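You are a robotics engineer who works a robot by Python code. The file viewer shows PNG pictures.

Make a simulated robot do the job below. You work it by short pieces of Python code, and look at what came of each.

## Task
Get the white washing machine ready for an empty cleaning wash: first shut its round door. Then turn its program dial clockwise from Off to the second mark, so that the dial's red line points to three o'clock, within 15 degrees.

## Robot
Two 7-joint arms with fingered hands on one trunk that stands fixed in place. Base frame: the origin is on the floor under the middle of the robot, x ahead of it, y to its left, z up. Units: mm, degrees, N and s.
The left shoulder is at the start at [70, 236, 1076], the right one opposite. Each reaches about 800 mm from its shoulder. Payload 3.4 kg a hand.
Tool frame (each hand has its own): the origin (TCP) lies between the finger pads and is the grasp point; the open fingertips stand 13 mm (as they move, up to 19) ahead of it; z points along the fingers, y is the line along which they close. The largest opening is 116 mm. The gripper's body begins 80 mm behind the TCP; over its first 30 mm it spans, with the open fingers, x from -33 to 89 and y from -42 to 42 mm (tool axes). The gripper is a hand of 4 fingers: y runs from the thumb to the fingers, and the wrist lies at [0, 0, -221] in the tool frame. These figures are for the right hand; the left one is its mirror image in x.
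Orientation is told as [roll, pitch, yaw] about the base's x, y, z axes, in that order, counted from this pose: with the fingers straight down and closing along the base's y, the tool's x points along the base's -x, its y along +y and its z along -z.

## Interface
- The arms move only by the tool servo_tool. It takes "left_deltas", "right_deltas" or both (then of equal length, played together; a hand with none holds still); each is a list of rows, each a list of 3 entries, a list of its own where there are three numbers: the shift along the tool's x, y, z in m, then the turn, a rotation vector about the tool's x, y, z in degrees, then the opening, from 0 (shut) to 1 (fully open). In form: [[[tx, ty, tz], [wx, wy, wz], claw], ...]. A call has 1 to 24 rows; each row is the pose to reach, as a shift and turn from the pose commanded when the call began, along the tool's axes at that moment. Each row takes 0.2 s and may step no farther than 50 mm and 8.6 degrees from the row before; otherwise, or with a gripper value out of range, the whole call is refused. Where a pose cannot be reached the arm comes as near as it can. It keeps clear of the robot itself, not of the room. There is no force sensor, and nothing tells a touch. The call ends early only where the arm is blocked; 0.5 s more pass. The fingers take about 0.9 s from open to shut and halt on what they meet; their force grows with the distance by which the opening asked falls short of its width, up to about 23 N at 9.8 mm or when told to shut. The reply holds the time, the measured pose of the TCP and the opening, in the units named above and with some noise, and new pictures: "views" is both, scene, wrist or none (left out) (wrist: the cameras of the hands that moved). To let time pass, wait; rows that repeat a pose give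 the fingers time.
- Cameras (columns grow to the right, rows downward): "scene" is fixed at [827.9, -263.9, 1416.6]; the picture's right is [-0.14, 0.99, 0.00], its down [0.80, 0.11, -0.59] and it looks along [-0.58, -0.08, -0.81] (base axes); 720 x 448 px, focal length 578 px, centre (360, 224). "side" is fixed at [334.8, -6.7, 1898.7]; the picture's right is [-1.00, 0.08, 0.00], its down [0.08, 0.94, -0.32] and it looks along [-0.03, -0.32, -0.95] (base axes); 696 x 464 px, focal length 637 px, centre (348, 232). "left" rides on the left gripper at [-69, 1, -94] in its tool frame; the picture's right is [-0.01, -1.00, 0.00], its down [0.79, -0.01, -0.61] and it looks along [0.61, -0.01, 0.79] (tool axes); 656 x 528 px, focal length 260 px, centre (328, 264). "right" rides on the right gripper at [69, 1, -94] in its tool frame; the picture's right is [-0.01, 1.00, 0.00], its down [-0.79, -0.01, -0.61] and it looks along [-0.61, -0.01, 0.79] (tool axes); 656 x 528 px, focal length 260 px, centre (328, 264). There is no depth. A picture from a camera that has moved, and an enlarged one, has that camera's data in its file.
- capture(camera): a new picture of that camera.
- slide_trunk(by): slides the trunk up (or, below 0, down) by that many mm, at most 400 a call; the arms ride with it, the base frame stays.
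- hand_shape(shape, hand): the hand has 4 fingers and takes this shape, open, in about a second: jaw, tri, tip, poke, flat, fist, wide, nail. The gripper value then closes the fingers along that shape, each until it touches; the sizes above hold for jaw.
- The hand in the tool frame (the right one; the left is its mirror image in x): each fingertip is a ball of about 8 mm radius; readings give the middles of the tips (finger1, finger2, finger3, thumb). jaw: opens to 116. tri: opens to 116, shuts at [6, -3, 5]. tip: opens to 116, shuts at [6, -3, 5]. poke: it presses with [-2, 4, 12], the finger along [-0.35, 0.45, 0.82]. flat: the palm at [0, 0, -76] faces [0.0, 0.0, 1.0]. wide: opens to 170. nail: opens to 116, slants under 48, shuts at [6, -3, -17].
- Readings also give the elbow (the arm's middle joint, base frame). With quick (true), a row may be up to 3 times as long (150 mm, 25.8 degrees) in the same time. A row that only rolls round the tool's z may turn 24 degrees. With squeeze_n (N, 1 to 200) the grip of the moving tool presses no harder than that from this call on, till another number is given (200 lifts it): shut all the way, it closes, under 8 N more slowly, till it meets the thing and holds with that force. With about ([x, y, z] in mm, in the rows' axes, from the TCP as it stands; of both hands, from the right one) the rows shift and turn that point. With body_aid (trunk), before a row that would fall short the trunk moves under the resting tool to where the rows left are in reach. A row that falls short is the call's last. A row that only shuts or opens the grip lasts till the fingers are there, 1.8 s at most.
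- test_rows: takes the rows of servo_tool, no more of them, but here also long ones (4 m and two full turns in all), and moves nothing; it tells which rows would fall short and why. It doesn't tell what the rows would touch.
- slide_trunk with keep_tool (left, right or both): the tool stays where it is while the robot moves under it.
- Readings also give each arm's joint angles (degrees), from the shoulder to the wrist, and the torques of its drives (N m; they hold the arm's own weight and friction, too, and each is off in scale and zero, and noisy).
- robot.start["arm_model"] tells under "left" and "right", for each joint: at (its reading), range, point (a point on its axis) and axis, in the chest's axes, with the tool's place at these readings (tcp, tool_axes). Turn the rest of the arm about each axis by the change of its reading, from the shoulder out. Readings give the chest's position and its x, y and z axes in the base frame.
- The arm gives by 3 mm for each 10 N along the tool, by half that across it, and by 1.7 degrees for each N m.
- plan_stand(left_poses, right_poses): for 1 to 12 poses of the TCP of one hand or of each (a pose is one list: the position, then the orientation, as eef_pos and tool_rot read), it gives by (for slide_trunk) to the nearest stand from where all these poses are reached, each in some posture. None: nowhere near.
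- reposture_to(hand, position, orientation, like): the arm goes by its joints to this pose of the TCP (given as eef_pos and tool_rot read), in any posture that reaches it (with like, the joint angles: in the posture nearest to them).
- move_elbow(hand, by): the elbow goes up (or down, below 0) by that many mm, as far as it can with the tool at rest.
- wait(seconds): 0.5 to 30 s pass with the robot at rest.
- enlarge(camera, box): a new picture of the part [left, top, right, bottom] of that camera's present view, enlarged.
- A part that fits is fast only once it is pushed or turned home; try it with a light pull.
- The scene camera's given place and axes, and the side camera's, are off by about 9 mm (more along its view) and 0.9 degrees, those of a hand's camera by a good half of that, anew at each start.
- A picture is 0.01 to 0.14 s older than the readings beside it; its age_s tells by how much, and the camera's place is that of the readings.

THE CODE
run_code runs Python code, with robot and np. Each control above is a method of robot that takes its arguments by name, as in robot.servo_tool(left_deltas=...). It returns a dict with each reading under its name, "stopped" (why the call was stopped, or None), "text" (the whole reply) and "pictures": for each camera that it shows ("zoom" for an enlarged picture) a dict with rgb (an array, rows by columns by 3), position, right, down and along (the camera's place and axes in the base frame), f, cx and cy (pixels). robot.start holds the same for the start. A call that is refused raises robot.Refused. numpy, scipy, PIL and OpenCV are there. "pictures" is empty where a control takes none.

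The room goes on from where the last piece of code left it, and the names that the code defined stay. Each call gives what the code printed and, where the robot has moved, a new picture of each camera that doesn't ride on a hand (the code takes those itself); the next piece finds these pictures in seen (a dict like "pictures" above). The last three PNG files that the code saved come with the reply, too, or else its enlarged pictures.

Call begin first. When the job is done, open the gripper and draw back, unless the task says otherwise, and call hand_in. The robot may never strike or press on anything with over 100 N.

Request:
begin()

```text
The code runs in /workdir/runs/start0.
clock: 0.0
left_eef_pos: [409.3, -39.7, 998.8]
left_tool_rot: [0.1, -0.1, 0.1]
left_finger_gap: 115.8
left_shape: jaw
left_fingertips: [[-19.4, 65.5, 4.7], [19.3, 66.3, 5.3], [19.2, -66.0, 4.3], [-18.4, -65.7, 5.3]]
left_joint angles: [96.3, 6.8, -71.0, 87.3, -84.4, 109.8, -7.4]
left_joint torques: [15.51, 0.22, 7.53, -0.55, 0.31, -0.16, 0.08]
left_elbow: [343.5, 236.9, 1116.6]
right_eef_pos: [349.5, -438.3, 985.2]
right_tool_rot: [0.0, 0.0, 0.1]
right_finger_gap: 115.8
right_shape: jaw
right_fingertips: [[18.6, 66.2, 4.7], [-18.4, 65.7, 5.3], [-18.8, -66.1, 5.1], [19.6, -66.5, 4.6]]
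right_joint angles: [-37.9, 86.0, 64.3, 113.2, 97.7, -115.4, -68.3]
right_joint torques: [5.29, 7.47, 6.13, -0.13, 0.04, 0.0, 0.03]
right_elbow: [82.9, -508.9, 1071.2]
trunk travel left (down, up): [-583.0, 357.0]
chest position: [2.5, -1.4, 1077.2]
chest axes: [[1.0, 0.0, -0.0022], [0.0, 1.0, 0.0017], [0.0022, -0.0017, 1.0]]
at 0 s; pictures: scene, side
```

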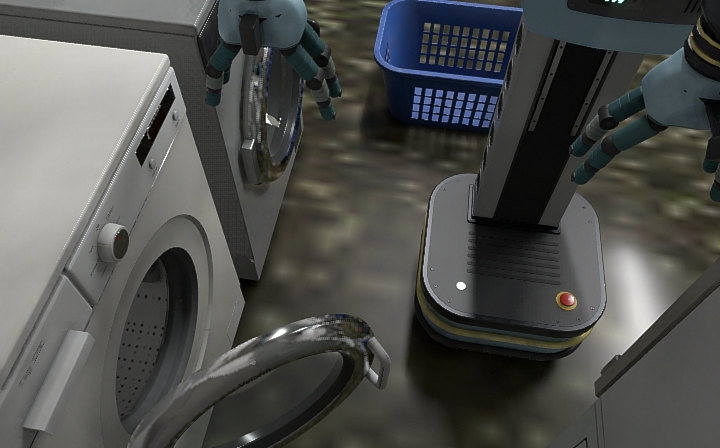

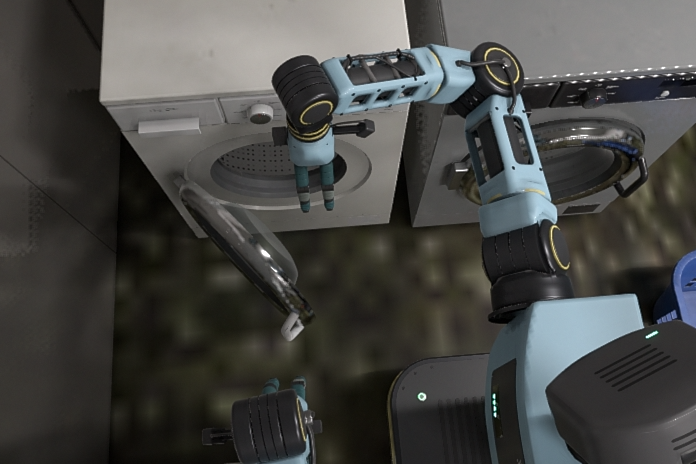

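```python
import json
from PIL import Image
s=robot.start
print(s.keys())
print(s['arm_model'])
for k,p in s['pictures'].items():
    print(k,{a:b for a,b in p.items() if a!='rgb'})
def save(p,name,scale=1):
    im=Image.fromarray(np.asarray(p['rgb']).astype(np.uint8))
    if scale!=1: im=im.resize((int(im.width*scale),int(im.height*scale)),Image.LANCZOS)
    im.save(name)
r=robot.capture(camera='right'); save(r['pictures']['right'],'r.png',1.5)
print({a:b for a,b in r['pictures']['right'].items() if a!='rgb'})
r=robot.capture(camera='left'); save(r['pictures']['left'],'l.png',1.5)
print({a:b for a,b in r['pictures']['left'].items() if a!='rgb'})
```

```text
dict_keys(['stopped', 'text', 'clock', 'left_eef_pos', 'left_tool_rot', 'left_finger_gap', 'left_shape', 'left_fingertips', 'left_joint angles', 'left_joint torques', 'left_elbow', 'right_eef_pos', 'right_tool_rot', 'right_finger_gap', 'right_shape', 'right_fingertips', 'right_joint angles', 'right_joint torques', 'right_elbow', 'trunk travel left (down, up)', 'chest position', 'chest axes', 'pictures', 'arm_model'])
{'left': {'at': [96.32, 6.75, -71.04, 87.29, -84.39, 109.82, -7.43], 'range': [[-66.0, 170.0], [-23.0, 147.0], [-147.0, 147.0], [2.0, 144.0], [-164.0, 164.0], [-115.0, 115.0], [-172.0, 172.0]], 'point': [[67.6, 171.1, -0.1], [67.6, 238.0, -0.2], [148.6, 247.6, 9.0], [339.6, 243.3, 39.9], [379.5, 157.4, 75.8], [404.4, -35.0, 146.4], [404.6, -35.1, 91.4]], 'axis': [[0.0, -1.0, 0.0017], [-0.1122, 0.0017, 0.9937], [-0.9868, -0.1178, -0.1113], [0.1441, -0.3243, -0.9349], [-0.1206, 0.932, -0.3418], [0.9916, 0.1296, 0.0034], [-0.0038, 0.0024, 1.0]], 'slides': [False, False, False, False, False, False, False], 'tcp': [405.2, -35.5, -75.0], 'tool_axes': [[-1.0, -0.0002, -0.0038], [-0.0002, 1.0, -0.0024], [0.0038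, -0.0024, -1.0]]}, 'right': {'at': [-37.92, 85.95, 64.31, 113.25, 97.68, -115.38, -68.34], 'range': [[-66.0, 170.0], [-23.0, 147.0], [-147.0, 147.0], [2.0, 144.0], [-164.0, 164.0], [-115.0, 115.0], [-172.0, 172.0]], 'point': [[67.6, -167.3, 0.5], [67.6, -234.2, 0.7], [64.0, -316.1, -3.8], [81.4, -508.9, -1.4], [171.7, -503.2, 44.0], [344.7, -433.9, 132.7], [344.8, -434.1, 77.7]], 'axis': [[0.0, -1.0, 0.0017], [-0.7903, 0.0011, 0.6128], [-0.0433, -0.9976, -0.0541], [-0.4471, -0.0291, 0.894], [0.838, 0.336, 0.43], [0.3698, -0.9291, 0.0052], [0.0035, -0.0043, -1.0]], 'slides': [False, False, False, False, False, False, False], 'tcp': [345.4, -434.8, -88.7], 'tool_axes': [[-1.0, -0.0009, -0.0035], [-0.0009, 1.0, -0.0043], [0.0035, -0.0043, -1.0]]}}
scene {'position': array([ 827.9, -263.9, 1416.6]), 'right': array([-0.1377,  0.9905,  0.    ]), 'down': array([ 0.8027,  0.1116, -0.5858]), 'along': array([-0.5802, -0.0807, -0.8104]), 'f': 578.5, 'cx': 360.0, 'cy': 224.0, 'age_s': 0.109}
right {'position': array([ 280.9, -437.3, 1078.1]), 'right': array([ 8.4e-03,  1.0e+00, -5.0e-04]), 'down': array([ 0.7961, -0.0064,  0.6053]), 'along': array([ 0.6052, -0.0055, -0.7961]), 'f': 259.5, 'cx': 328.0, 'cy': 264.0, 'age_s': 0.125}
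left {'position': array([ 478.9,  -38.3, 1093.4]), 'right': array([ 0.0095, -1.    , -0.001 ]), 'down': array([-0.795 , -0.0081,  0.6065]), 'along': array([-0.6065, -0.005 , -0.795 ]), 'f': 259.5, 'cx': 328.0, 'cy': 264.0, 'age_s': 0.123}
side {'position': array([ 334.8,   -6.7, 1898.7]), 'right': array([-0.9968,  0.0796,  0.    ]), 'down': array([ 0.0754,  0.9446, -0.3193]), 'along': array([-0.0254, -0.3183, -0.9477]), 'f': 637.4, 'cx': 348.0, 'cy': 232.0, 'age_s': 0.124}
{'position': array([ 280.9, -437.3, 1078.1]), 'right': array([ 8.4e-03,  1.0e+00, -5.0e-04]), 'down': array([ 0.7961, -0.0064,  0.6053]), 'along': array([ 0.6052, -0.0055, -0.7961]), 'f': 259.5, 'cx': 328.0, 'cy': 264.0, 'age_s': 0.125}
{'position': array([ 478.9,  -38.3, 1093.4]), 'right': array([ 0.0095, -1.    , -0.001 ]), 'down': array([-0.795 , -0.0081,  0.6065]), 'along': array([-0.6065, -0.005 , -0.795 ]), 'f': 259.5, 'cx': 328.0, 'cy': 264.0, 'age_s': 0.123}
at 0 s; pictures: r.png, l.png
```

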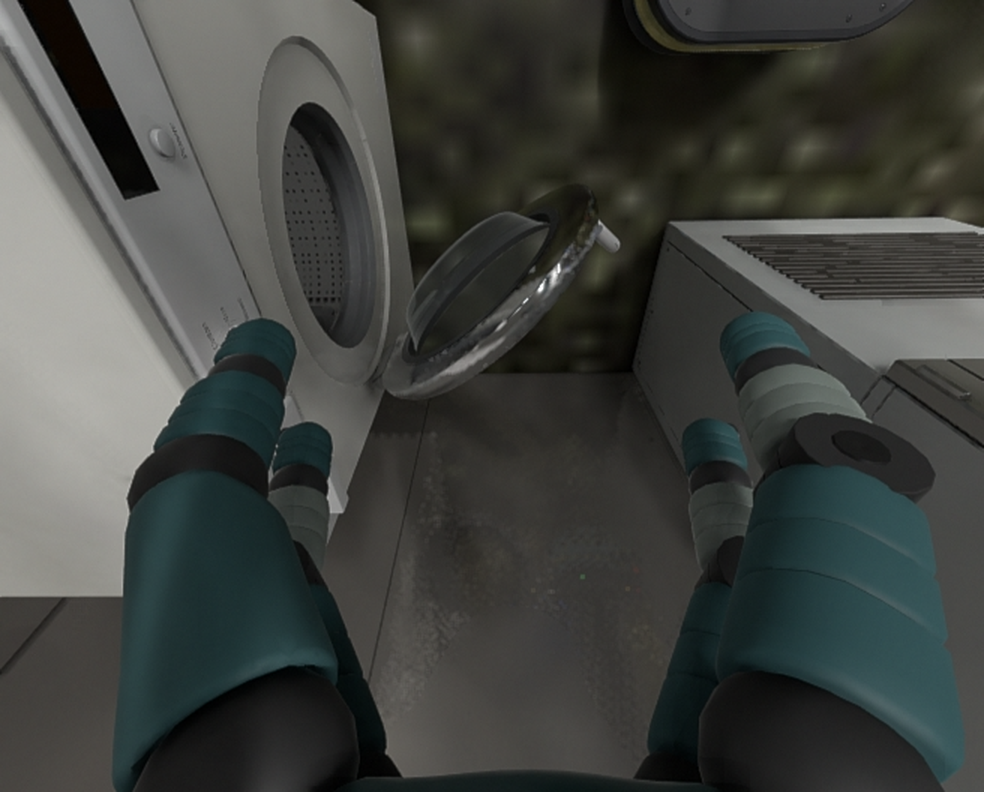

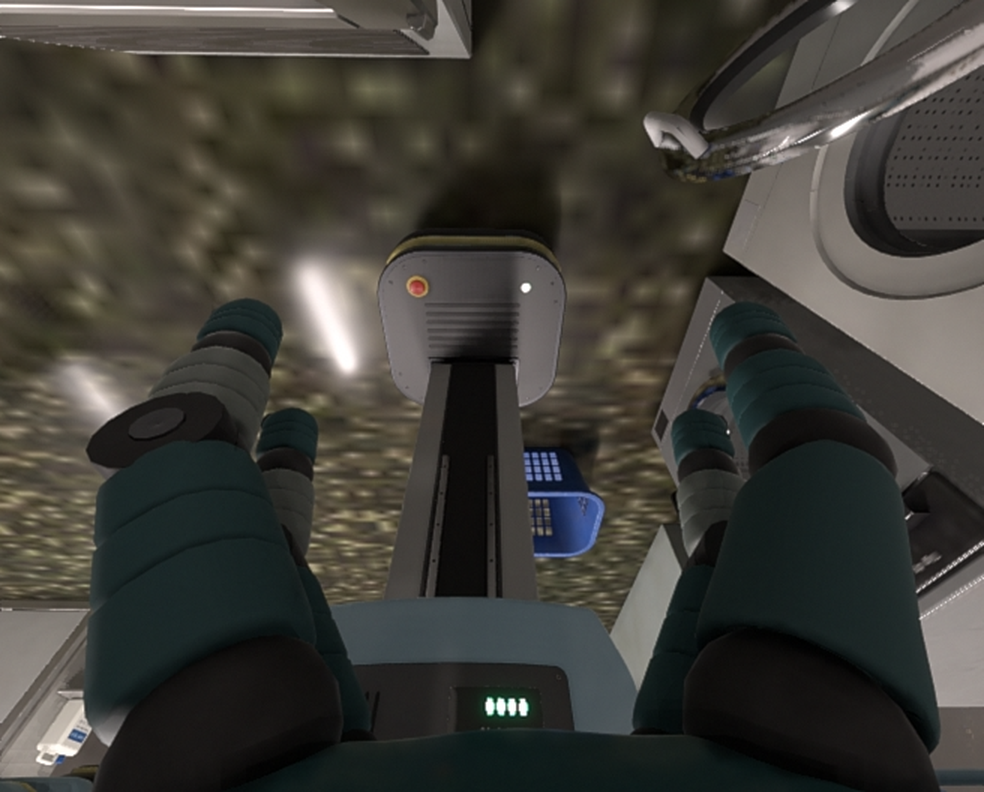

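```python
P0={}
for c in ['scene','side','left','right']:
    P0[c]=robot.capture(camera=c)['pictures'][c]
def zoom(cam,box,name):
    r=robot.enlarge(camera=cam,box=box); p=r['pictures']['zoom']; save(p,name); print(name,p['rgb'].shape,p['f'],p['cx'],p['cy']); return p
Z1=zoom('scene',[100,280,420,448],'z1.png')
Z2=zoom('side',[130,100,400,360],'z2.png')
Z3=zoom('scene',[40,160,200,310],'z3.png')
```

```text
z1.png (448, 720, 3) 1301.6 585.0 -56.0
z2.png (464, 696, 3) 1137.5 496.1 235.6
z3.png (448, 720, 3) 1727.7 1075.2 191.1
at 0 s; pictures: z1.png, z2.png, z3.png
```

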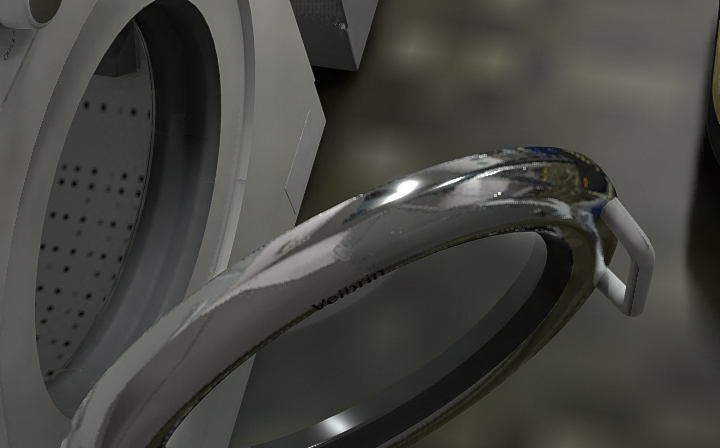

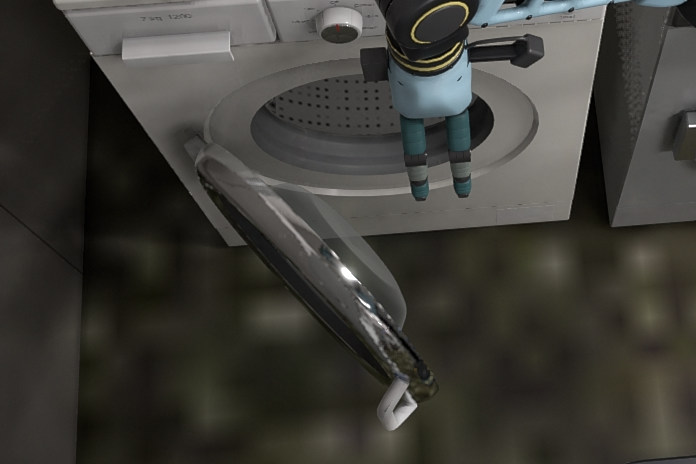

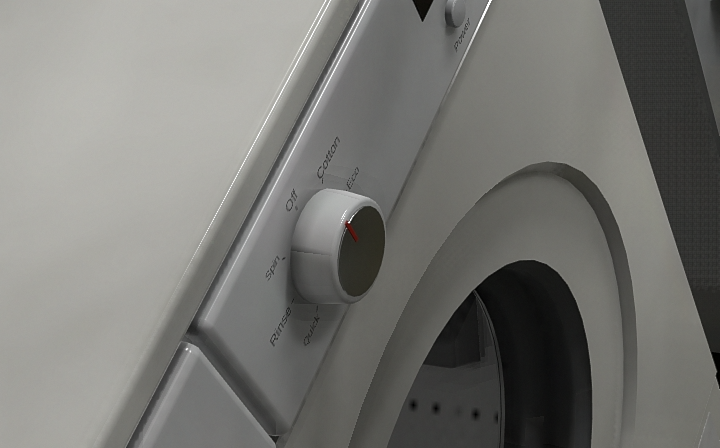

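```python
def ray(p,u,v):
    d=np.array(p['along'])+np.array(p['right'])*(u-p['cx'])/p['f']+np.array(p['down'])*(v-p['cy'])/p['f']
    return np.array(p['position'],float),d/np.linalg.norm(d)
def tri(*obs):
    A=np.zeros((3,3));b=np.zeros(3);rs=[]
    for p,u,v in obs:
        o,d=ray(p,u,v);M=np.eye(3)-np.outer(d,d);A+=M;b+=M@o;rs.append((o,M))
    X=np.linalg.solve(A,b)
    return X.round(1),[round(float(np.linalg.norm(M@(X-o))),1) for o,M in rs]
def proj(p,X):
    d=np.array(X,float)-p['position'];z=d@p['along']
    return np.array([p['cx']+p['f']*(d@p['right'])/z,p['cy']+p['f']*(d@p['down'])/z])
def hit(p,u,v,P,n):
    o,d=ray(p,u,v);n=np.array(n,float);return o+d*((np.array(P)-o)@n)/(d@n)
print('dial',tri((Z3,362,251),(Z2,339,33)))
print('bottom corner near',tri((Z1,326,121),(Z2,569,219),(P0['right'],376/1.5,16/1.5),(P0['left'],724/1.5,248/1.5)))
print('floor', hit(Z2,569,219,[0,0,0],[0,0,1]),hit(Z2,229,246,[0,0,0],[0,0,1]))
print('handle top',tri((Z1,645,255),(Z2,386,412),(P0['left'],655/1.5,122/1.5)))
print('handle bottom',tri((Z1,635,308),(Z2,392,424)))
print('power',tri((Z3,457,13),(P0['right'],165/1.5,142/1.5)))
print('top corner near',tri((P0['scene'],168,56),(P0['side'],409,76)))
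for z in (850,):
    print(hit(P0['side'],100,101,[0,0,z],[0,0,1]),hit(P0['scene'],168,56,[0,0,z],[0,0,1]),hit(P0['scene'],0,375,[0,0,z],[0,0,1]))
print('hinge',tri((Z2,196,148),(P0['right'],378/1.5,383/1.5)))
Z4=zoom('right',[230,90,440,290],'z4.png')
Z5=zoom('left',[410,0,656,200],'z5.png')
Z6=zoom('side',[230,260,350,350],'z6.png')
```

```text
dial (array([ 457.4, -625.4,  794.8]), [1.8, 1.8])
bottom corner near (array([ 155.8, -658.7,   40.3]), [15.6, 7.2, 5.5, 16.4])
floor [ 152.82418501 -665.04261748    0.        ] [ 752.94323989 -662.53270227    0.        ]
handle top (array([ 450.2, -261.1,  480.9]), [15.0, 2.4, 14.4])
handle bottom (array([ 450.5, -268.9,  390.4]), [7.5, 7.5])
power (array([ 301.1, -649. ,  774.4]), [2.4, 2.4])
top corner near (array([ 170. , -645. ,  869.1]), [2.8, 2.8])
[ 747.27562099 -652.7563528   850.        ] [ 148.62476407 -654.90351604  850.        ] [ 660.27442026 -656.78126002  850.        ]
hinge (array([ 689.7, -642.4,  493.8]), [8.0, 8.0])
z4.png (528, 656, 3) 685.0 309.5 459.4
z5.png (528, 656, 3) 685.0 -209.9 697.0
z6.png (464, 696, 3) 3286.2 647.0 -144.4
at 0 s; pictures: z4.png, z5.png, z6.png
```

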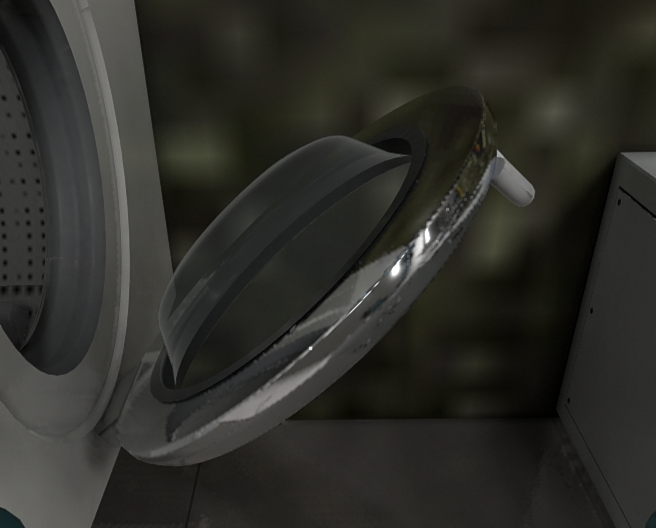

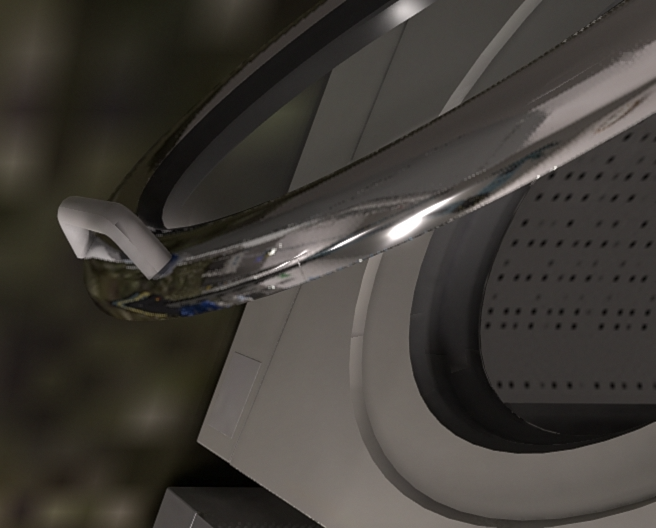

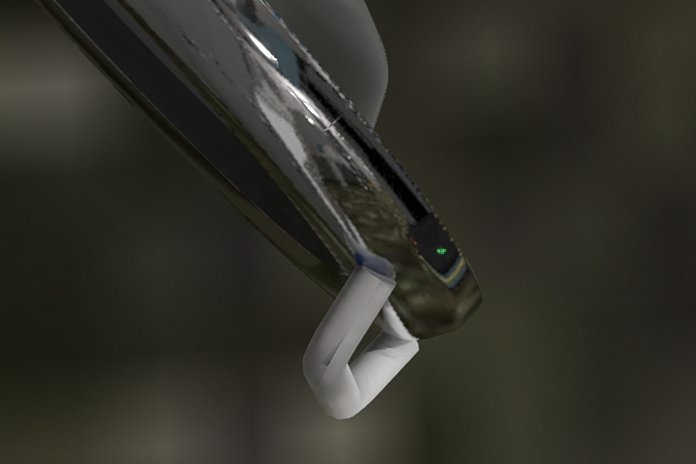

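```python
for uv in [(205,135),(539,122),(370,57),(370,195),(251,130),(494,120)]:
    print(uv,hit(Z2,*uv,[0,-650,0],[0,1,0]).round(0))
for uv in [(181,215),(213,280),(120,300)]:
    print(uv,hit(P0['scene'],*uv,[0,-650,0],[0,1,0]).round(0))
for uv in [(297,37),(350,384),(259,160),(389,270)]:
    print(uv,hit(P0['right'],uv[0]/1.5,uv[1]/1.5,[0,-650,0],[0,1,0]).round(0))
print('cab',tri((P0['right'],668/1.5,221/1.5),(P0['left'],470/1.5,57/1.5)))
print(hit(P0['right'],668/1.5,221/1.5,[0,0,0],[0,0,1]),hit(P0['right'],634/1.5,372/1.5,[0,0,0],[0,0,1]),hit(P0['left'],470/1.5,57/1.5,[0,0,0],[0,0,1]))
print('wall',hit(P0['side'],115,300,[0,0,0],[0,0,1]))
import cv2
def doorpts(H,a,Lc,R,zc,off):
    a=np.radians(a);d=np.array([-np.cos(a),np.sin(a),0]);n=np.array([np.sin(a),np.cos(a),0])
    C=np.array([H[0],H[1],zc])+d*Lc+n*off
    t=np.linspace(0,2*np.pi,73)
    return C+R*(np.outer(np.cos(t),d)+np.outer(np.sin(t),[0,0,1]))
def overlay(p,curves,name,scale=1):
    im=np.ascontiguousarray(np.asarray(p['rgb']).astype(np.uint8))
    im=(255*(im/255.)**0.7).astype(np.uint8)
    im=cv2.resize(im,None,fx=scale,fy=scale,interpolation=cv2.INTER_CUBIC)
    cols=[(255,0,0),(0,255,0),(0,128,255),(255,255,0),(255,0,255),(0,255,255)]
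    for i,c in enumerate(curves):
        for X in np.atleast_2d(c):
            if (np.array(X)-p['position'])@p['along']<10: continue
            q=proj(p,X)*scale
            if abs(q).max()<5000: cv2.circle(im,(int(round(q[0])),int(round(q[1]))),1 if len(np.atleast_2d(c))>3 else 3,cols[i%6],-1)
    if name: Image.fromarray(im).save(name)
    return im
cs=[doorpts((690,-640),53,235,225,470,0),doorpts((690,-640),53,235,225,470,35),doorpts((690,-650),0,235,225,470,0)]
overlay(P0['scene'],cs,'o1.png',1.5);overlay(Z2,cs,'o2.png',1.5);overlay(P0['right'],cs,'o3.png',1.5);
```

```text
(205, 135) [ 675. -650.  498.]
(539, 122) [ 224. -650.  460.]
(370, 57) [ 434. -650.  684.]
(370, 195) [ 482. -650.  229.]
(251, 130) [ 612. -650.  503.]
(494, 120) [ 286. -650.  478.]
(181, 215) [ 282. -650.  621.]
(213, 280) [ 267. -650.  376.]
(120, 300) [ 490. -650.  698.]
(297, 37) [ 224. -650.  503.]
(350, 384) [ 613. -650.  610.]
(259, 160) [ 323. -650.  666.]
(389, 270) [ 555. -650.  291.]
cab (array([542. ,  13.5,  -1.1]), [8.2, 8.2])
[534.25118028  16.28538746   0.        ] [1004.08692878   27.89865838    0.        ] [549.41602337  10.10277886   0.        ]
wall [1005.92882539 -483.66373592    0.        ]
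at 0 s; pictures: o1.png, o2.png, o3.png
```

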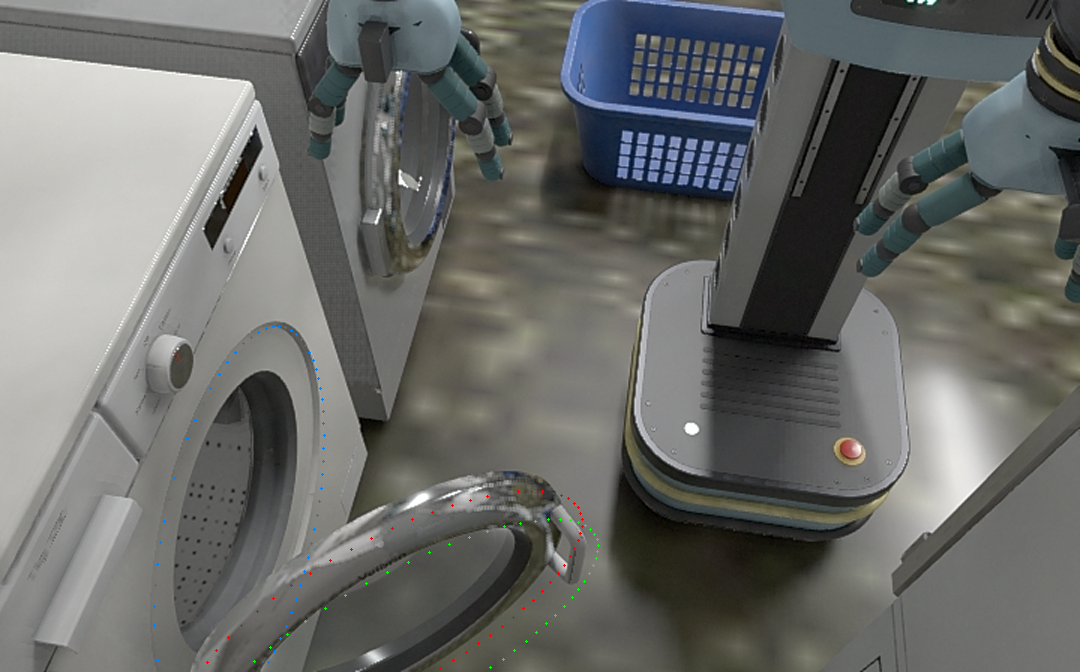

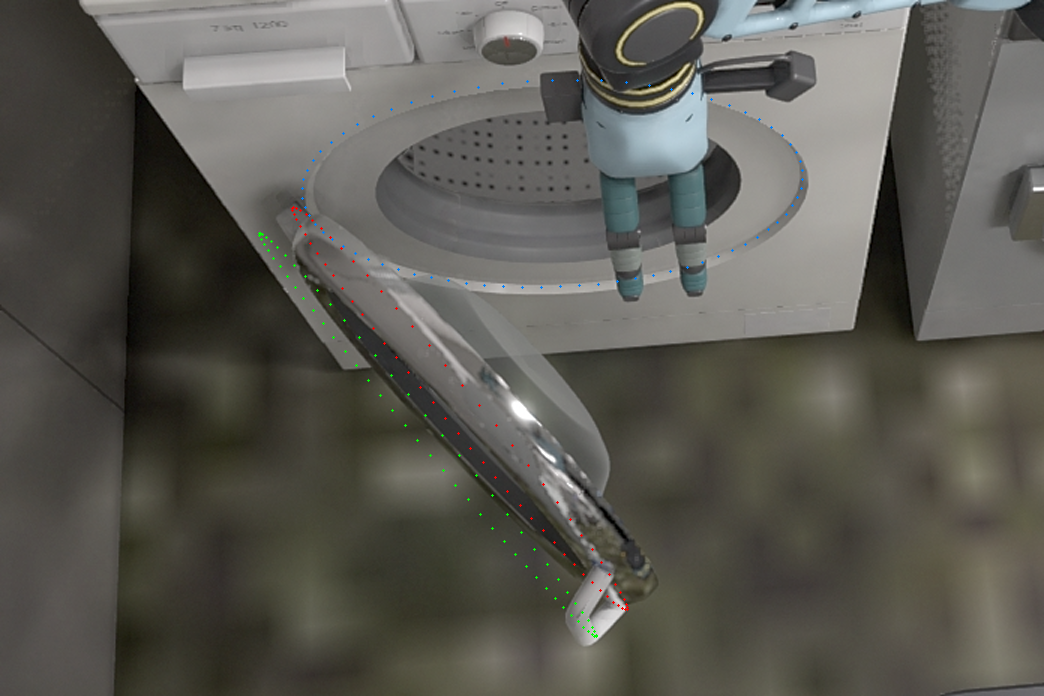

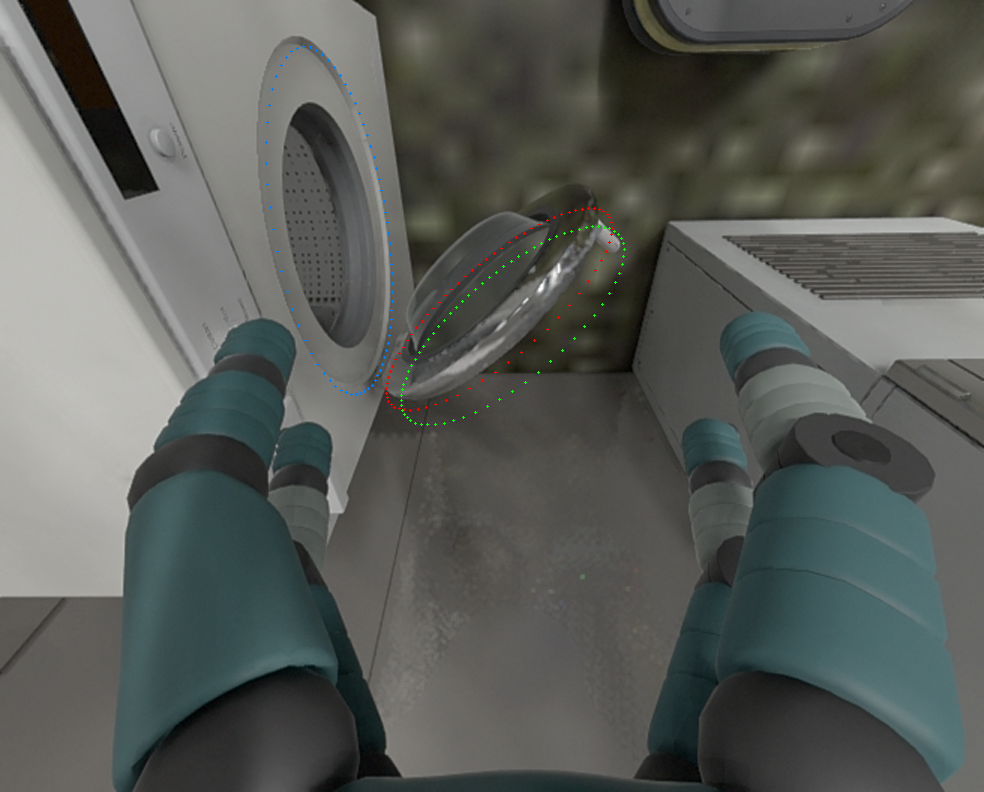

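```python
from scipy.spatial.transform import Rotation as Rot, Slerp
R0=np.diag([-1.,1,-1])
def rpy2R(r): return Rot.from_euler('xyz',r,degrees=True).as_matrix()@R0
def R2rpy(R): return Rot.from_matrix(R@R0.T).as_euler('xyz',degrees=True)
def Rfrom(z,xh):
    z=np.array(z,float);z/=np.linalg.norm(z);x=np.array(xh,float);x-=z*(x@z);x/=np.linalg.norm(x)
    return np.column_stack([x,np.cross(z,x),z])
last=robot.start
cmd={h:[np.array(last[h+'_eef_pos'],float),rpy2R(last[h+'_tool_rot']),1.0] for h in ('left','right')}
def sync(h,r=None):
    r=r or last
    cmd[h][0]=np.array(r[h+'_eef_pos'],float);cmd[h][1]=rpy2R(r[h+'_tool_rot'])
def show(r,h='right'):
    print('t',r['clock'],'stop',r['stopped'],'pos',r[h+'_eef_pos'],'rot',r[h+'_tool_rot'],'gap',r[h+'_finger_gap'],'\n  q',r[h+'_joint angles'],'tq',r[h+'_joint torques'],'elb',r[h+'_elbow'],'chest',r['chest position'])
def mkrows(h,poses):
    p0,Rc,_=cmd[h]
    return [[(Rc.T@(np.array(p)-p0)/1000).tolist(),Rot.from_matrix(Rc.T@R).as_rotvec(degrees=True).tolist(),float(g)] for p,R,g in poses]
def interp(a,b,step=30,astep=6):
    n=int(max(1,np.ceil(np.linalg.norm(np.array(b[0])-a[0])/step),np.ceil(np.degrees(Rot.from_matrix(a[1].T@b[1]).magnitude())/astep)))
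    rv=Rot.from_matrix(a[1].T@b[1]).as_rotvec()
    return [(a[0]+(np.array(b[0])-a[0])*t,a[1]@Rot.from_rotvec(rv*t).as_matrix(),b[2]) for t in np.arange(1,n+1)/n]
def play(h,poses,views='none',verbose=True,**kw):
    global last
    for i in range(0,len(poses),24):
        ch=poses[i:i+24]
        r=robot.servo_tool(**{h+'_deltas':mkrows(h,ch)},views=views,**kw);last=r
        cmd[h]=[np.array(ch[-1][0],float),ch[-1][1],ch[-1][2]]
        e=np.array(r[h+'_eef_pos'])-cmd[h][0]; er=Rot.from_matrix(rpy2R(r[h+'_tool_rot'])@cmd[h][1].T).as_rotvec(degrees=True)
        if verbose: show(r,h);print('  err',e.round(1),er.round(1))
        if r['stopped'] or np.linalg.norm(e)>20:
            print('STOPPED',r['text']);sync(h);break
    return r
def go(h,p=None,R=None,g=None,step=30,astep=6,**kw):
    a=cmd[h];b=(a[0] if p is None else np.array(p,float),a[1] if R is None else R,a[2] if g is None else g)
    return play(h,interp(a,b,step,astep),**kw)
def test(h,poses):
    r=robot.test_rows(**{h+'_deltas':mkrows(h,poses)});print(r['text']);return r
def pushR(yaw,tilt,xh=(-1,0,0)):
    y,t=np.radians(yaw),np.radians(tilt)
    return Rfrom([-np.sin(y)*np.cos(t),-np.cos(y)*np.cos(t),-np.sin(t)],xh)
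poses=[list([510,-300,610])+list(R2rpy(pushR(30,35))),list([400,-450,610])+list(R2rpy(pushR(15,30))),list([314,-600,608])+list(R2rpy(pushR(0,20))),[457,-637,795]+list(R2rpy(pushR(0,0)))]
poses=[[float(x) for x in p] for p in poses]
print(np.round(poses))
print(robot.plan_stand(right_poses=poses)['text'])
test('left',[(np.array([330,220,1020]),rpy2R([0,0,0]),1)])
```

```text
[[ 510. -300.  610.  -54.   15.  -19.]
 [ 400. -450.  610.  -60.    7.  -11.]
 [ 314. -600.  608.  -70.    0.    0.]
 [ 457. -637.  795.  -90.    0.    0.]]
by: -300.0
every row is in reach
left fingertips at the last pose, as now bent (base frame): [[349.0, 288.0, 1015.0], [311.0, 288.0, 1015.0], [311.0, 156.0, 1015.0], [349.0, 156.0, 1015.0]]
at 0 s; pictures: scene, side
```

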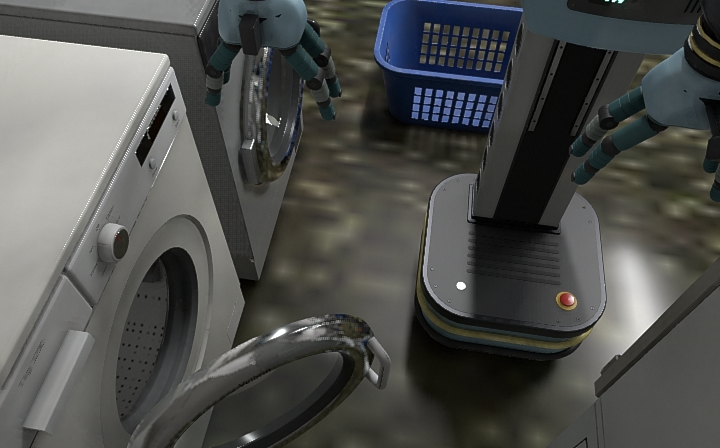

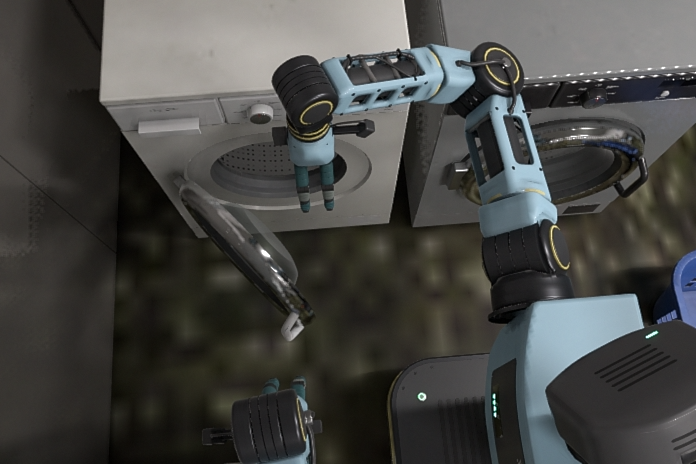

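```python
from scipy.optimize import least_squares
AM=robot.start['arm_model']
def fk(h,q,chest):
    m=AM[h];R=np.eye(3);t=np.zeros(3);pts=[];axs=[]
    for i in range(7):
        a=np.array(m['axis'][i]);a=a/np.linalg.norm(a);p=np.array(m['point'][i])
        pts.append(R@p+t+chest);axs.append(R@a)
        Ri=Rot.from_rotvec(a*np.radians(q[i]-m['at'][i])).as_matrix()
        t=R@(p-Ri@p)+t;R=R@Ri
    return R@np.array(m['tcp'])+t+chest,R@np.array(m['tool_axes']).T,np.array(pts),np.array(axs)
ch0=np.array(robot.start['chest position'])
print(fk('right',AM['right']['at'],ch0)[:3])
def ik(h,p,R,chest,q0,w=0.02):
    rg=np.array(AM[h]['range'])
    def f(q):
        P,Q,_,_=fk(h,q,chest)
        return np.r_[P-p,Rot.from_matrix(Q.T@R).as_rotvec()*300,w*(q-q0)]
    s=least_squares(f,np.clip(q0,rg[:,0]+3.1,rg[:,1]-3.1),bounds=(rg[:,0]+3,rg[:,1]-3))
    return s.x,np.linalg.norm(s.fun[:6])
rng=np.random.default_rng(0)
rg=np.array(AM['right']['range'])
for dz in (-150,-300):
  ch=ch0+[0,0,dz]
  for p,R in [([510,-300,610],pushR(20,40)),([314,-600,608],pushR(0,20)),([457,-637,795],pushR(0,0))]:
    print(dz,p)
    sols=[]
    for k in range(12):
        q,e=ik('right',np.array(p),R,ch,rng.uniform(rg[:,0],rg[:,1])*0.7,0.005)
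        if e<2: sols.append(q)
    for q in sorted(sols,key=lambda q:q[2]): print('   ',q.round(0),fk('right',q,ch)[2][3].round(0))
```

```text
(array([ 347.9, -436.2,  988.5]), array([[-1.0e+00, -9.0e-04,  3.5e-03],
       [-9.0e-04,  1.0e+00, -4.3e-03],
       [-3.5e-03, -4.3e-03, -1.0e+00]]), array([[  70.1, -168.7, 1077.7],
       [  70.1, -235.6, 1077.9],
       [  66.5, -317.5, 1073.4],
       [  83.9, -510.3, 1075.8],
       [ 174.2, -504.6, 1121.2],
       [ 347.2, -435.3, 1209.9],
       [ 347.3, -435.5, 1154.9]]))
-150 [510, -300, 610]
    [  78.   18. -104.   56.   65. -112.  -44.] [ 331. -296.  864.]
    [  78.   18. -104.   56.   65. -112.  -44.] [ 331. -296.  864.]
    [  78.   19. -104.   56. -115.  112.  136.] [ 331. -296.  864.]
    [  41.  -18.   11.   56.  -70. -110.  -94.] [ 264. -158.  749.]
    [  42.  -20.   15.   56.  -74. -108.  -94.] [ 263. -149.  752.]
    [  42.  -20.   15.   56.  -74. -108.  -94.] [ 263. -149.  752.]
-150 [314, -600, 608]
    [ -25.   54.   -1.  110.  -18. -101.  -72.] [  28. -456.  768.]
    [  5. -20.  47. 110. 109.  48.  58.] [ 114. -162.  666.]
    [  5. -20.  47. 110. 109.  48.  58.] [ 114. -162.  667.]
    [  5. -20.  47. 110. 109.  48.  58.] [ 114. -162.  667.]
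    [  5. -20.  47. 110. 109.  48.  58.] [ 114. -162.  667.]
    [  84.  -20.  133.  110.  -95.   21. -156.] [ 331. -162.  883.]
    [  84.  -20.  133.  110.  -95.   21. -156.] [ 331. -162.  883.]
    [ 84. -20. 133. 110.  85. -21.  24.] [ 331. -162.  883.]
    [ 94.  -9. 144. 110.  78. -34.  20.] [ 344. -208.  925.]
    [ 94.  -9. 144. 110.  78. -34.  20.] [ 344. -208.  925.]
-150 [457, -637, 795]
    [  41.   68.  -52.   91.  -14. -108.  -81.] [ 164. -481.  847.]
    [  17.   41.   -3.   91.  -49.  -93. -105.] [ 158. -412.  736.]
    [ 17.  37.   0.  91. 127.  90.  73.] [ 160. -399.  726.]
    [  18.   25.   10.   91.  -64.  -81. -113.] [ 172. -358.  704.]
    [ -59.  126.   18.   91. -145.  101.  134.] [ 228. -452.  993.]
    [ -60.  124.   21.   91.   33. -102.  -48.] [ 224. -456.  987.]
    [ -62.  122.   25.   91. -150.  103.  130.] [ 218. -462.  979.]
    [ 37. -12.  47.  91.  74.  44.  64.] [ 252. -202.  724.]
    [ 50. -20.  64.  91.  51.  32.  74.] [ 283. -167.  768.]
    [ 91. -20. 116.  91. -51.  31. 144.] [ 336. -166.  922.]
    [ 98. -16. 124.  91. 117. -37. -30.] [ 339. -181.  949.]
-300 [510, -300, 610]
    [ 116.   11. -144.   69.  -71.  103.  133.] [ 323. -272.  878.]
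    [ 109.   18. -129.   69.   95. -112.  -45.] [ 328. -301.  849.]
    [ 109.   18. -129.   69.   95. -112.  -45.] [ 328. -301.  849.]
    [ 109.   18. -129.   69.   95. -112.  -45.] [ 328. -301.  849.]
    [ 109.   19. -129.   69.  -85.  112.  135.] [ 327. -301.  849.]
-300 [314, -600, 608]
    [  66.  100.  -88.  128.   20. -109.  -60.] [  53. -510.  787.]
    [  61.  100.  -83.  128. -159.  109.  121.] [  54. -510.  791.]
    [-20.  42.  23. 128. 155. 108.  72.] [  28. -427.  585.]
    [ -30.   56.   25.  128.  -11. -112.  -93.] [  22. -470.  642.]
    [  7.  -5.  36. 128. 123.  75.  36.] [ 125. -229.  509.]
    [ 18. -18.  45. 128. 117.  61.  27.] [ 173. -168.  532.]
    [ 20. -20.  46. 128. 116.  59.  26.] [ 179. -162.  536.]
    [ 20. -20.  46. 128. 116.  59.  26.] [ 179. -162.  536.]
    [118. -20. 134. 128.  70. -22.  14.] [ 313. -161.  883.]
    [130.  -6. 144. 128.  70. -39.   2.] [ 293. -226.  938.]
-300 [457, -637, 795]
    [  97.   76.  -95.   97.    1. -110.  -91.] [ 163. -494.  787.]
    [  72.   75.  -66.   97.   -6. -110.  -97.] [ 164. -493.  760.]
    [  56.   72.  -47.   97.  -13. -109. -102.] [ 167. -490.  737.]
    [  42.   65.  -26.   97.  -23. -107. -111.] [ 174. -478.  701.]
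    [-29. 144.  -5.  97.  54. -90. -53.] [ 200. -398.  958.]
    [  33.   44.   -1.   97.  -46.  -96. -127.] [ 202. -425.  628.]
    [ -31.  123.   14.   97.   33. -103.  -67.] [ 173. -461.  896.]
    [53. -9. 43. 97. 84. 47. 36.] [ 301. -212.  631.]
    [ 62. -17.  54.  97.  71.  37.  40.] [ 315. -178.  667.]
    [ 67. -20.  60.  97.  63.  32.  43.] [ 320. -165.  687.]
    [ 67. -20.  60.  97.  63.  32.  43.] [ 320. -165.  687.]
at 0 s; pictures: none, as the robot has not moved
```

```python
r=go('left',[330,220,1020],rpy2R([0,0,0]))
r=robot.hand_shape(shape='fist',hand='right');last=r;show(r);print(r['right_fingertips'])
test('right',interp(cmd['right'],(np.array([480,-330,960]),pushR(0,60),1),60,12))
```

```text
t 3.2 stop None pos [328.0, 221.3, 1019.7] rot [0.1, 0.0, 0.1] gap 115.8 
  q [106.3, 65.1, -72.3, 127.6, -63.4, 110.6, -21.5] tq [10.33, -0.37, 6.24, -2.12, 0.38, -0.14, -0.02] elb [201.2, 472.0, 1122.0] chest [1.4, -1.1, 1076.9]
  err [-2.   1.3 -0.3] [0.1 0.  0.1]
t 4.8 stop None pos [349.4, -438.0, 985.5] rot [0.0, 0.0, 0.1] gap 0.0 
  q [-38.0, 85.9, 64.2, 113.0, 97.6, -115.3, -68.6] tq [5.23, 7.33, 6.32, 0.12, -0.01, 0.01, 0.02] elb [82.9, -508.9, 1071.2] chest [1.3, -1.1, 1076.9]
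[[18.9, -19.5, -4.3], [-18.9, 4.8, 9.7], [-18.5, -3.0, 9.2], [18.7, -26.3, 12.6]]
every row is in reach
right fingertips at the last pose, as now bent (base frame): [[460.0, -344.0, 973.0], [498.0, -330.0, 948.0], [498.0, -336.0, 953.0], [460.0, -358.0, 961.0]]
at 5 s; pictures: scene, side
```

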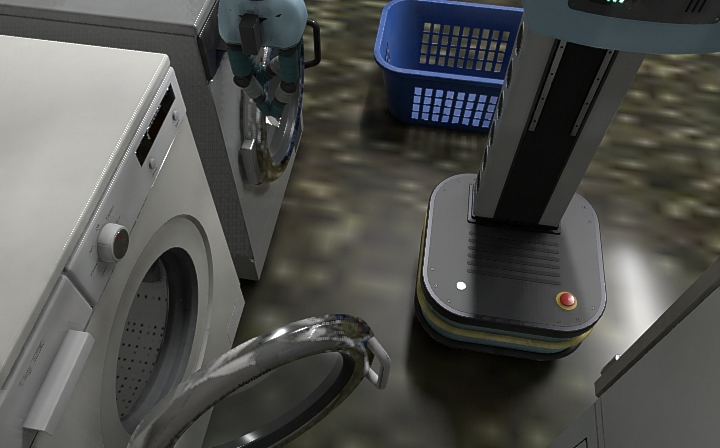

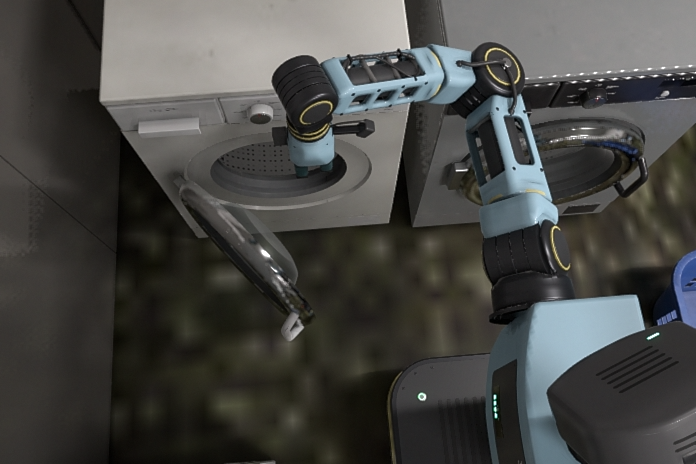

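```python
r=go('right',[490,-290,980],pushR(0,60))
r=robot.slide_trunk(by=-200);last=r;show(r);show(r,'left');sync('right');sync('left')
A1=robot.capture(camera='right')['pictures']['right']
cs=[doorpts((690,-640),50.5,235,225,470,0),doorpts((690,-640),50.5,235,195,470,20),doorpts((690,-650),0,235,225,470,0)]
overlay(A1,cs,'o1.png',1.5);
```

```text
t 7.8 stop None pos [489.9, -287.7, 979.8] rot [-30.1, 0.1, 0.1] gap 0.0 
  q [-49.7, 144.4, 54.1, 94.9, 100.5, -101.1, -44.2] tq [11.77, 1.69, 5.89, -2.71, -0.22, -0.3, -0.02] elb [259.0, -377.9, 1215.3] chest [2.4, 0.4, 1076.4]
  err [-0.1  2.3 -0.2] [-0.1  0.1  0.1]
t 10.9 stop None pos [489.3, -288.7, 780.1] rot [-30.1, 0.1, 0.1] gap 0.0 
  q [-49.4, 144.5, 53.4, 95.0, 100.8, -100.5, -44.3] tq [11.42, 2.12, 5.82, -2.61, -0.26, -0.23, 0.02] elb [259.0, -375.5, 1019.7] chest [2.2, -0.3, 877.4]
t 10.9 stop None pos [328.5, 223.1, 821.4] rot [0.0, 0.0, 0.1] gap 115.8 
  q [107.6, 65.5, -73.7, 127.9, -63.2, 110.1, -21.7] tq [9.1, -1.23, 5.95, -1.42, 0.26, -0.27, -0.02] elb [199.6, 475.0, 926.2] chest [2.2, -0.3, 877.4]
at 11 s; pictures: scene, side, o1.png
```

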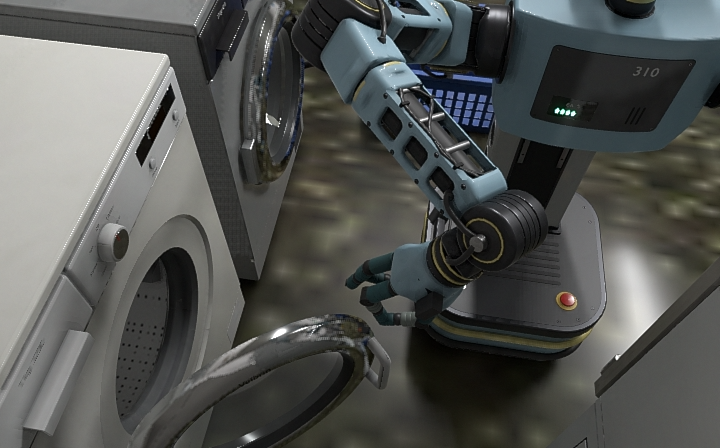

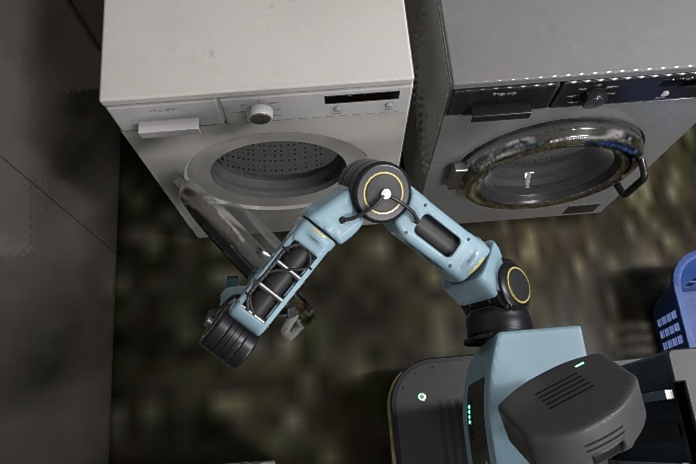

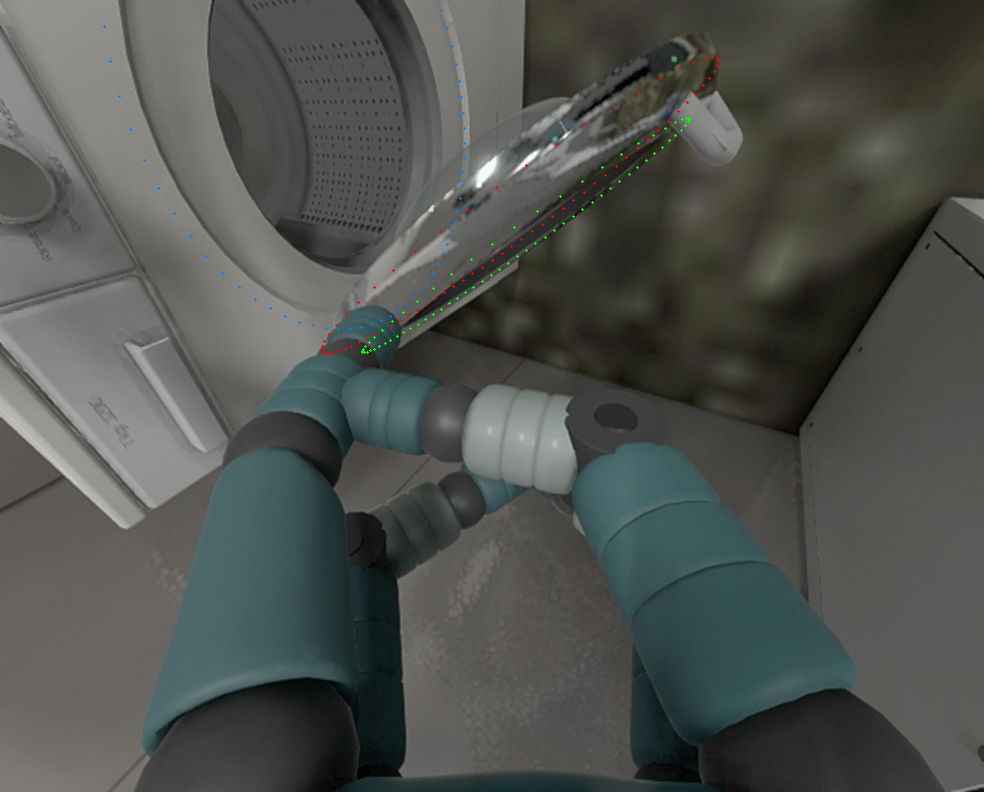

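```python
r=robot.hand_shape(shape='jaw',hand='right');last=r
r=go('right',g=0.0);print(r['right_fingertips'])
H=np.array([688,-640,0.])
def dn(a):
    a=np.radians(a);return np.array([-np.cos(a),np.sin(a),0]),np.array([np.sin(a),np.cos(a),0])
def doorpose(a,extra=0,L=373,z=605,off=20):
    d,n=dn(a);R=pushR(0.3*a,20+0.4*a)
    C=H+L*d+(off+extra)*n+[0,0,z]
    return (C-5*R[:,2]+8*n,R,0.0)
pre=doorpose(50.5,60)
print(pre[0],R2rpy(pre[1]))
path=interp(cmd['right'],pre,80,12)+[doorpose(a) for a in np.linspace(50,0,11)]
test('right',path)
A2=robot.capture(camera='right')['pictures']['right'];save(A2,'r.png',1.5)
```

```text
t 16.7 stop None pos [489.4, -288.7, 779.8] rot [-30.1, 0.1, 0.1] gap 0.0 
  q [-49.5, 144.5, 53.4, 95.0, 100.8, -100.5, -44.2] tq [11.99, 1.69, 5.59, -2.48, -0.23, -0.27, 0.02] elb [259.0, -375.5, 1019.7] chest [2.2, -0.4, 877.4]
  err [ 0.1  0.  -0.3] [0. 0. 0.]
[[19.1, 7.3, 4.0], [-19.0, 5.1, 4.6], [-18.8, -6.0, 3.9], [19.1, -4.1, 4.1]]
[ 519.64386596 -292.52289579  608.22728844] [-49.37458494   7.55569393  -8.71414659]
right hand would fall short: row 2, 3, 4, 5, 6 (row 2: joint 1, 2 at its end (1 is at the shoulder); short by 57.0 mm and 7.0 degrees; another posture of the arm reaches the last pose; with body_aid the robot looks for a place from which the rows are in reach)
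right fingertips at the last pose, as now bent (base frame): [[296.0, -609.0, 599.0], [334.0, -608.0, 601.0], [334.0, -612.0, 611.0], [296.0, -611.0, 609.0]]
at 17 s; pictures: scene, side, r.png
```

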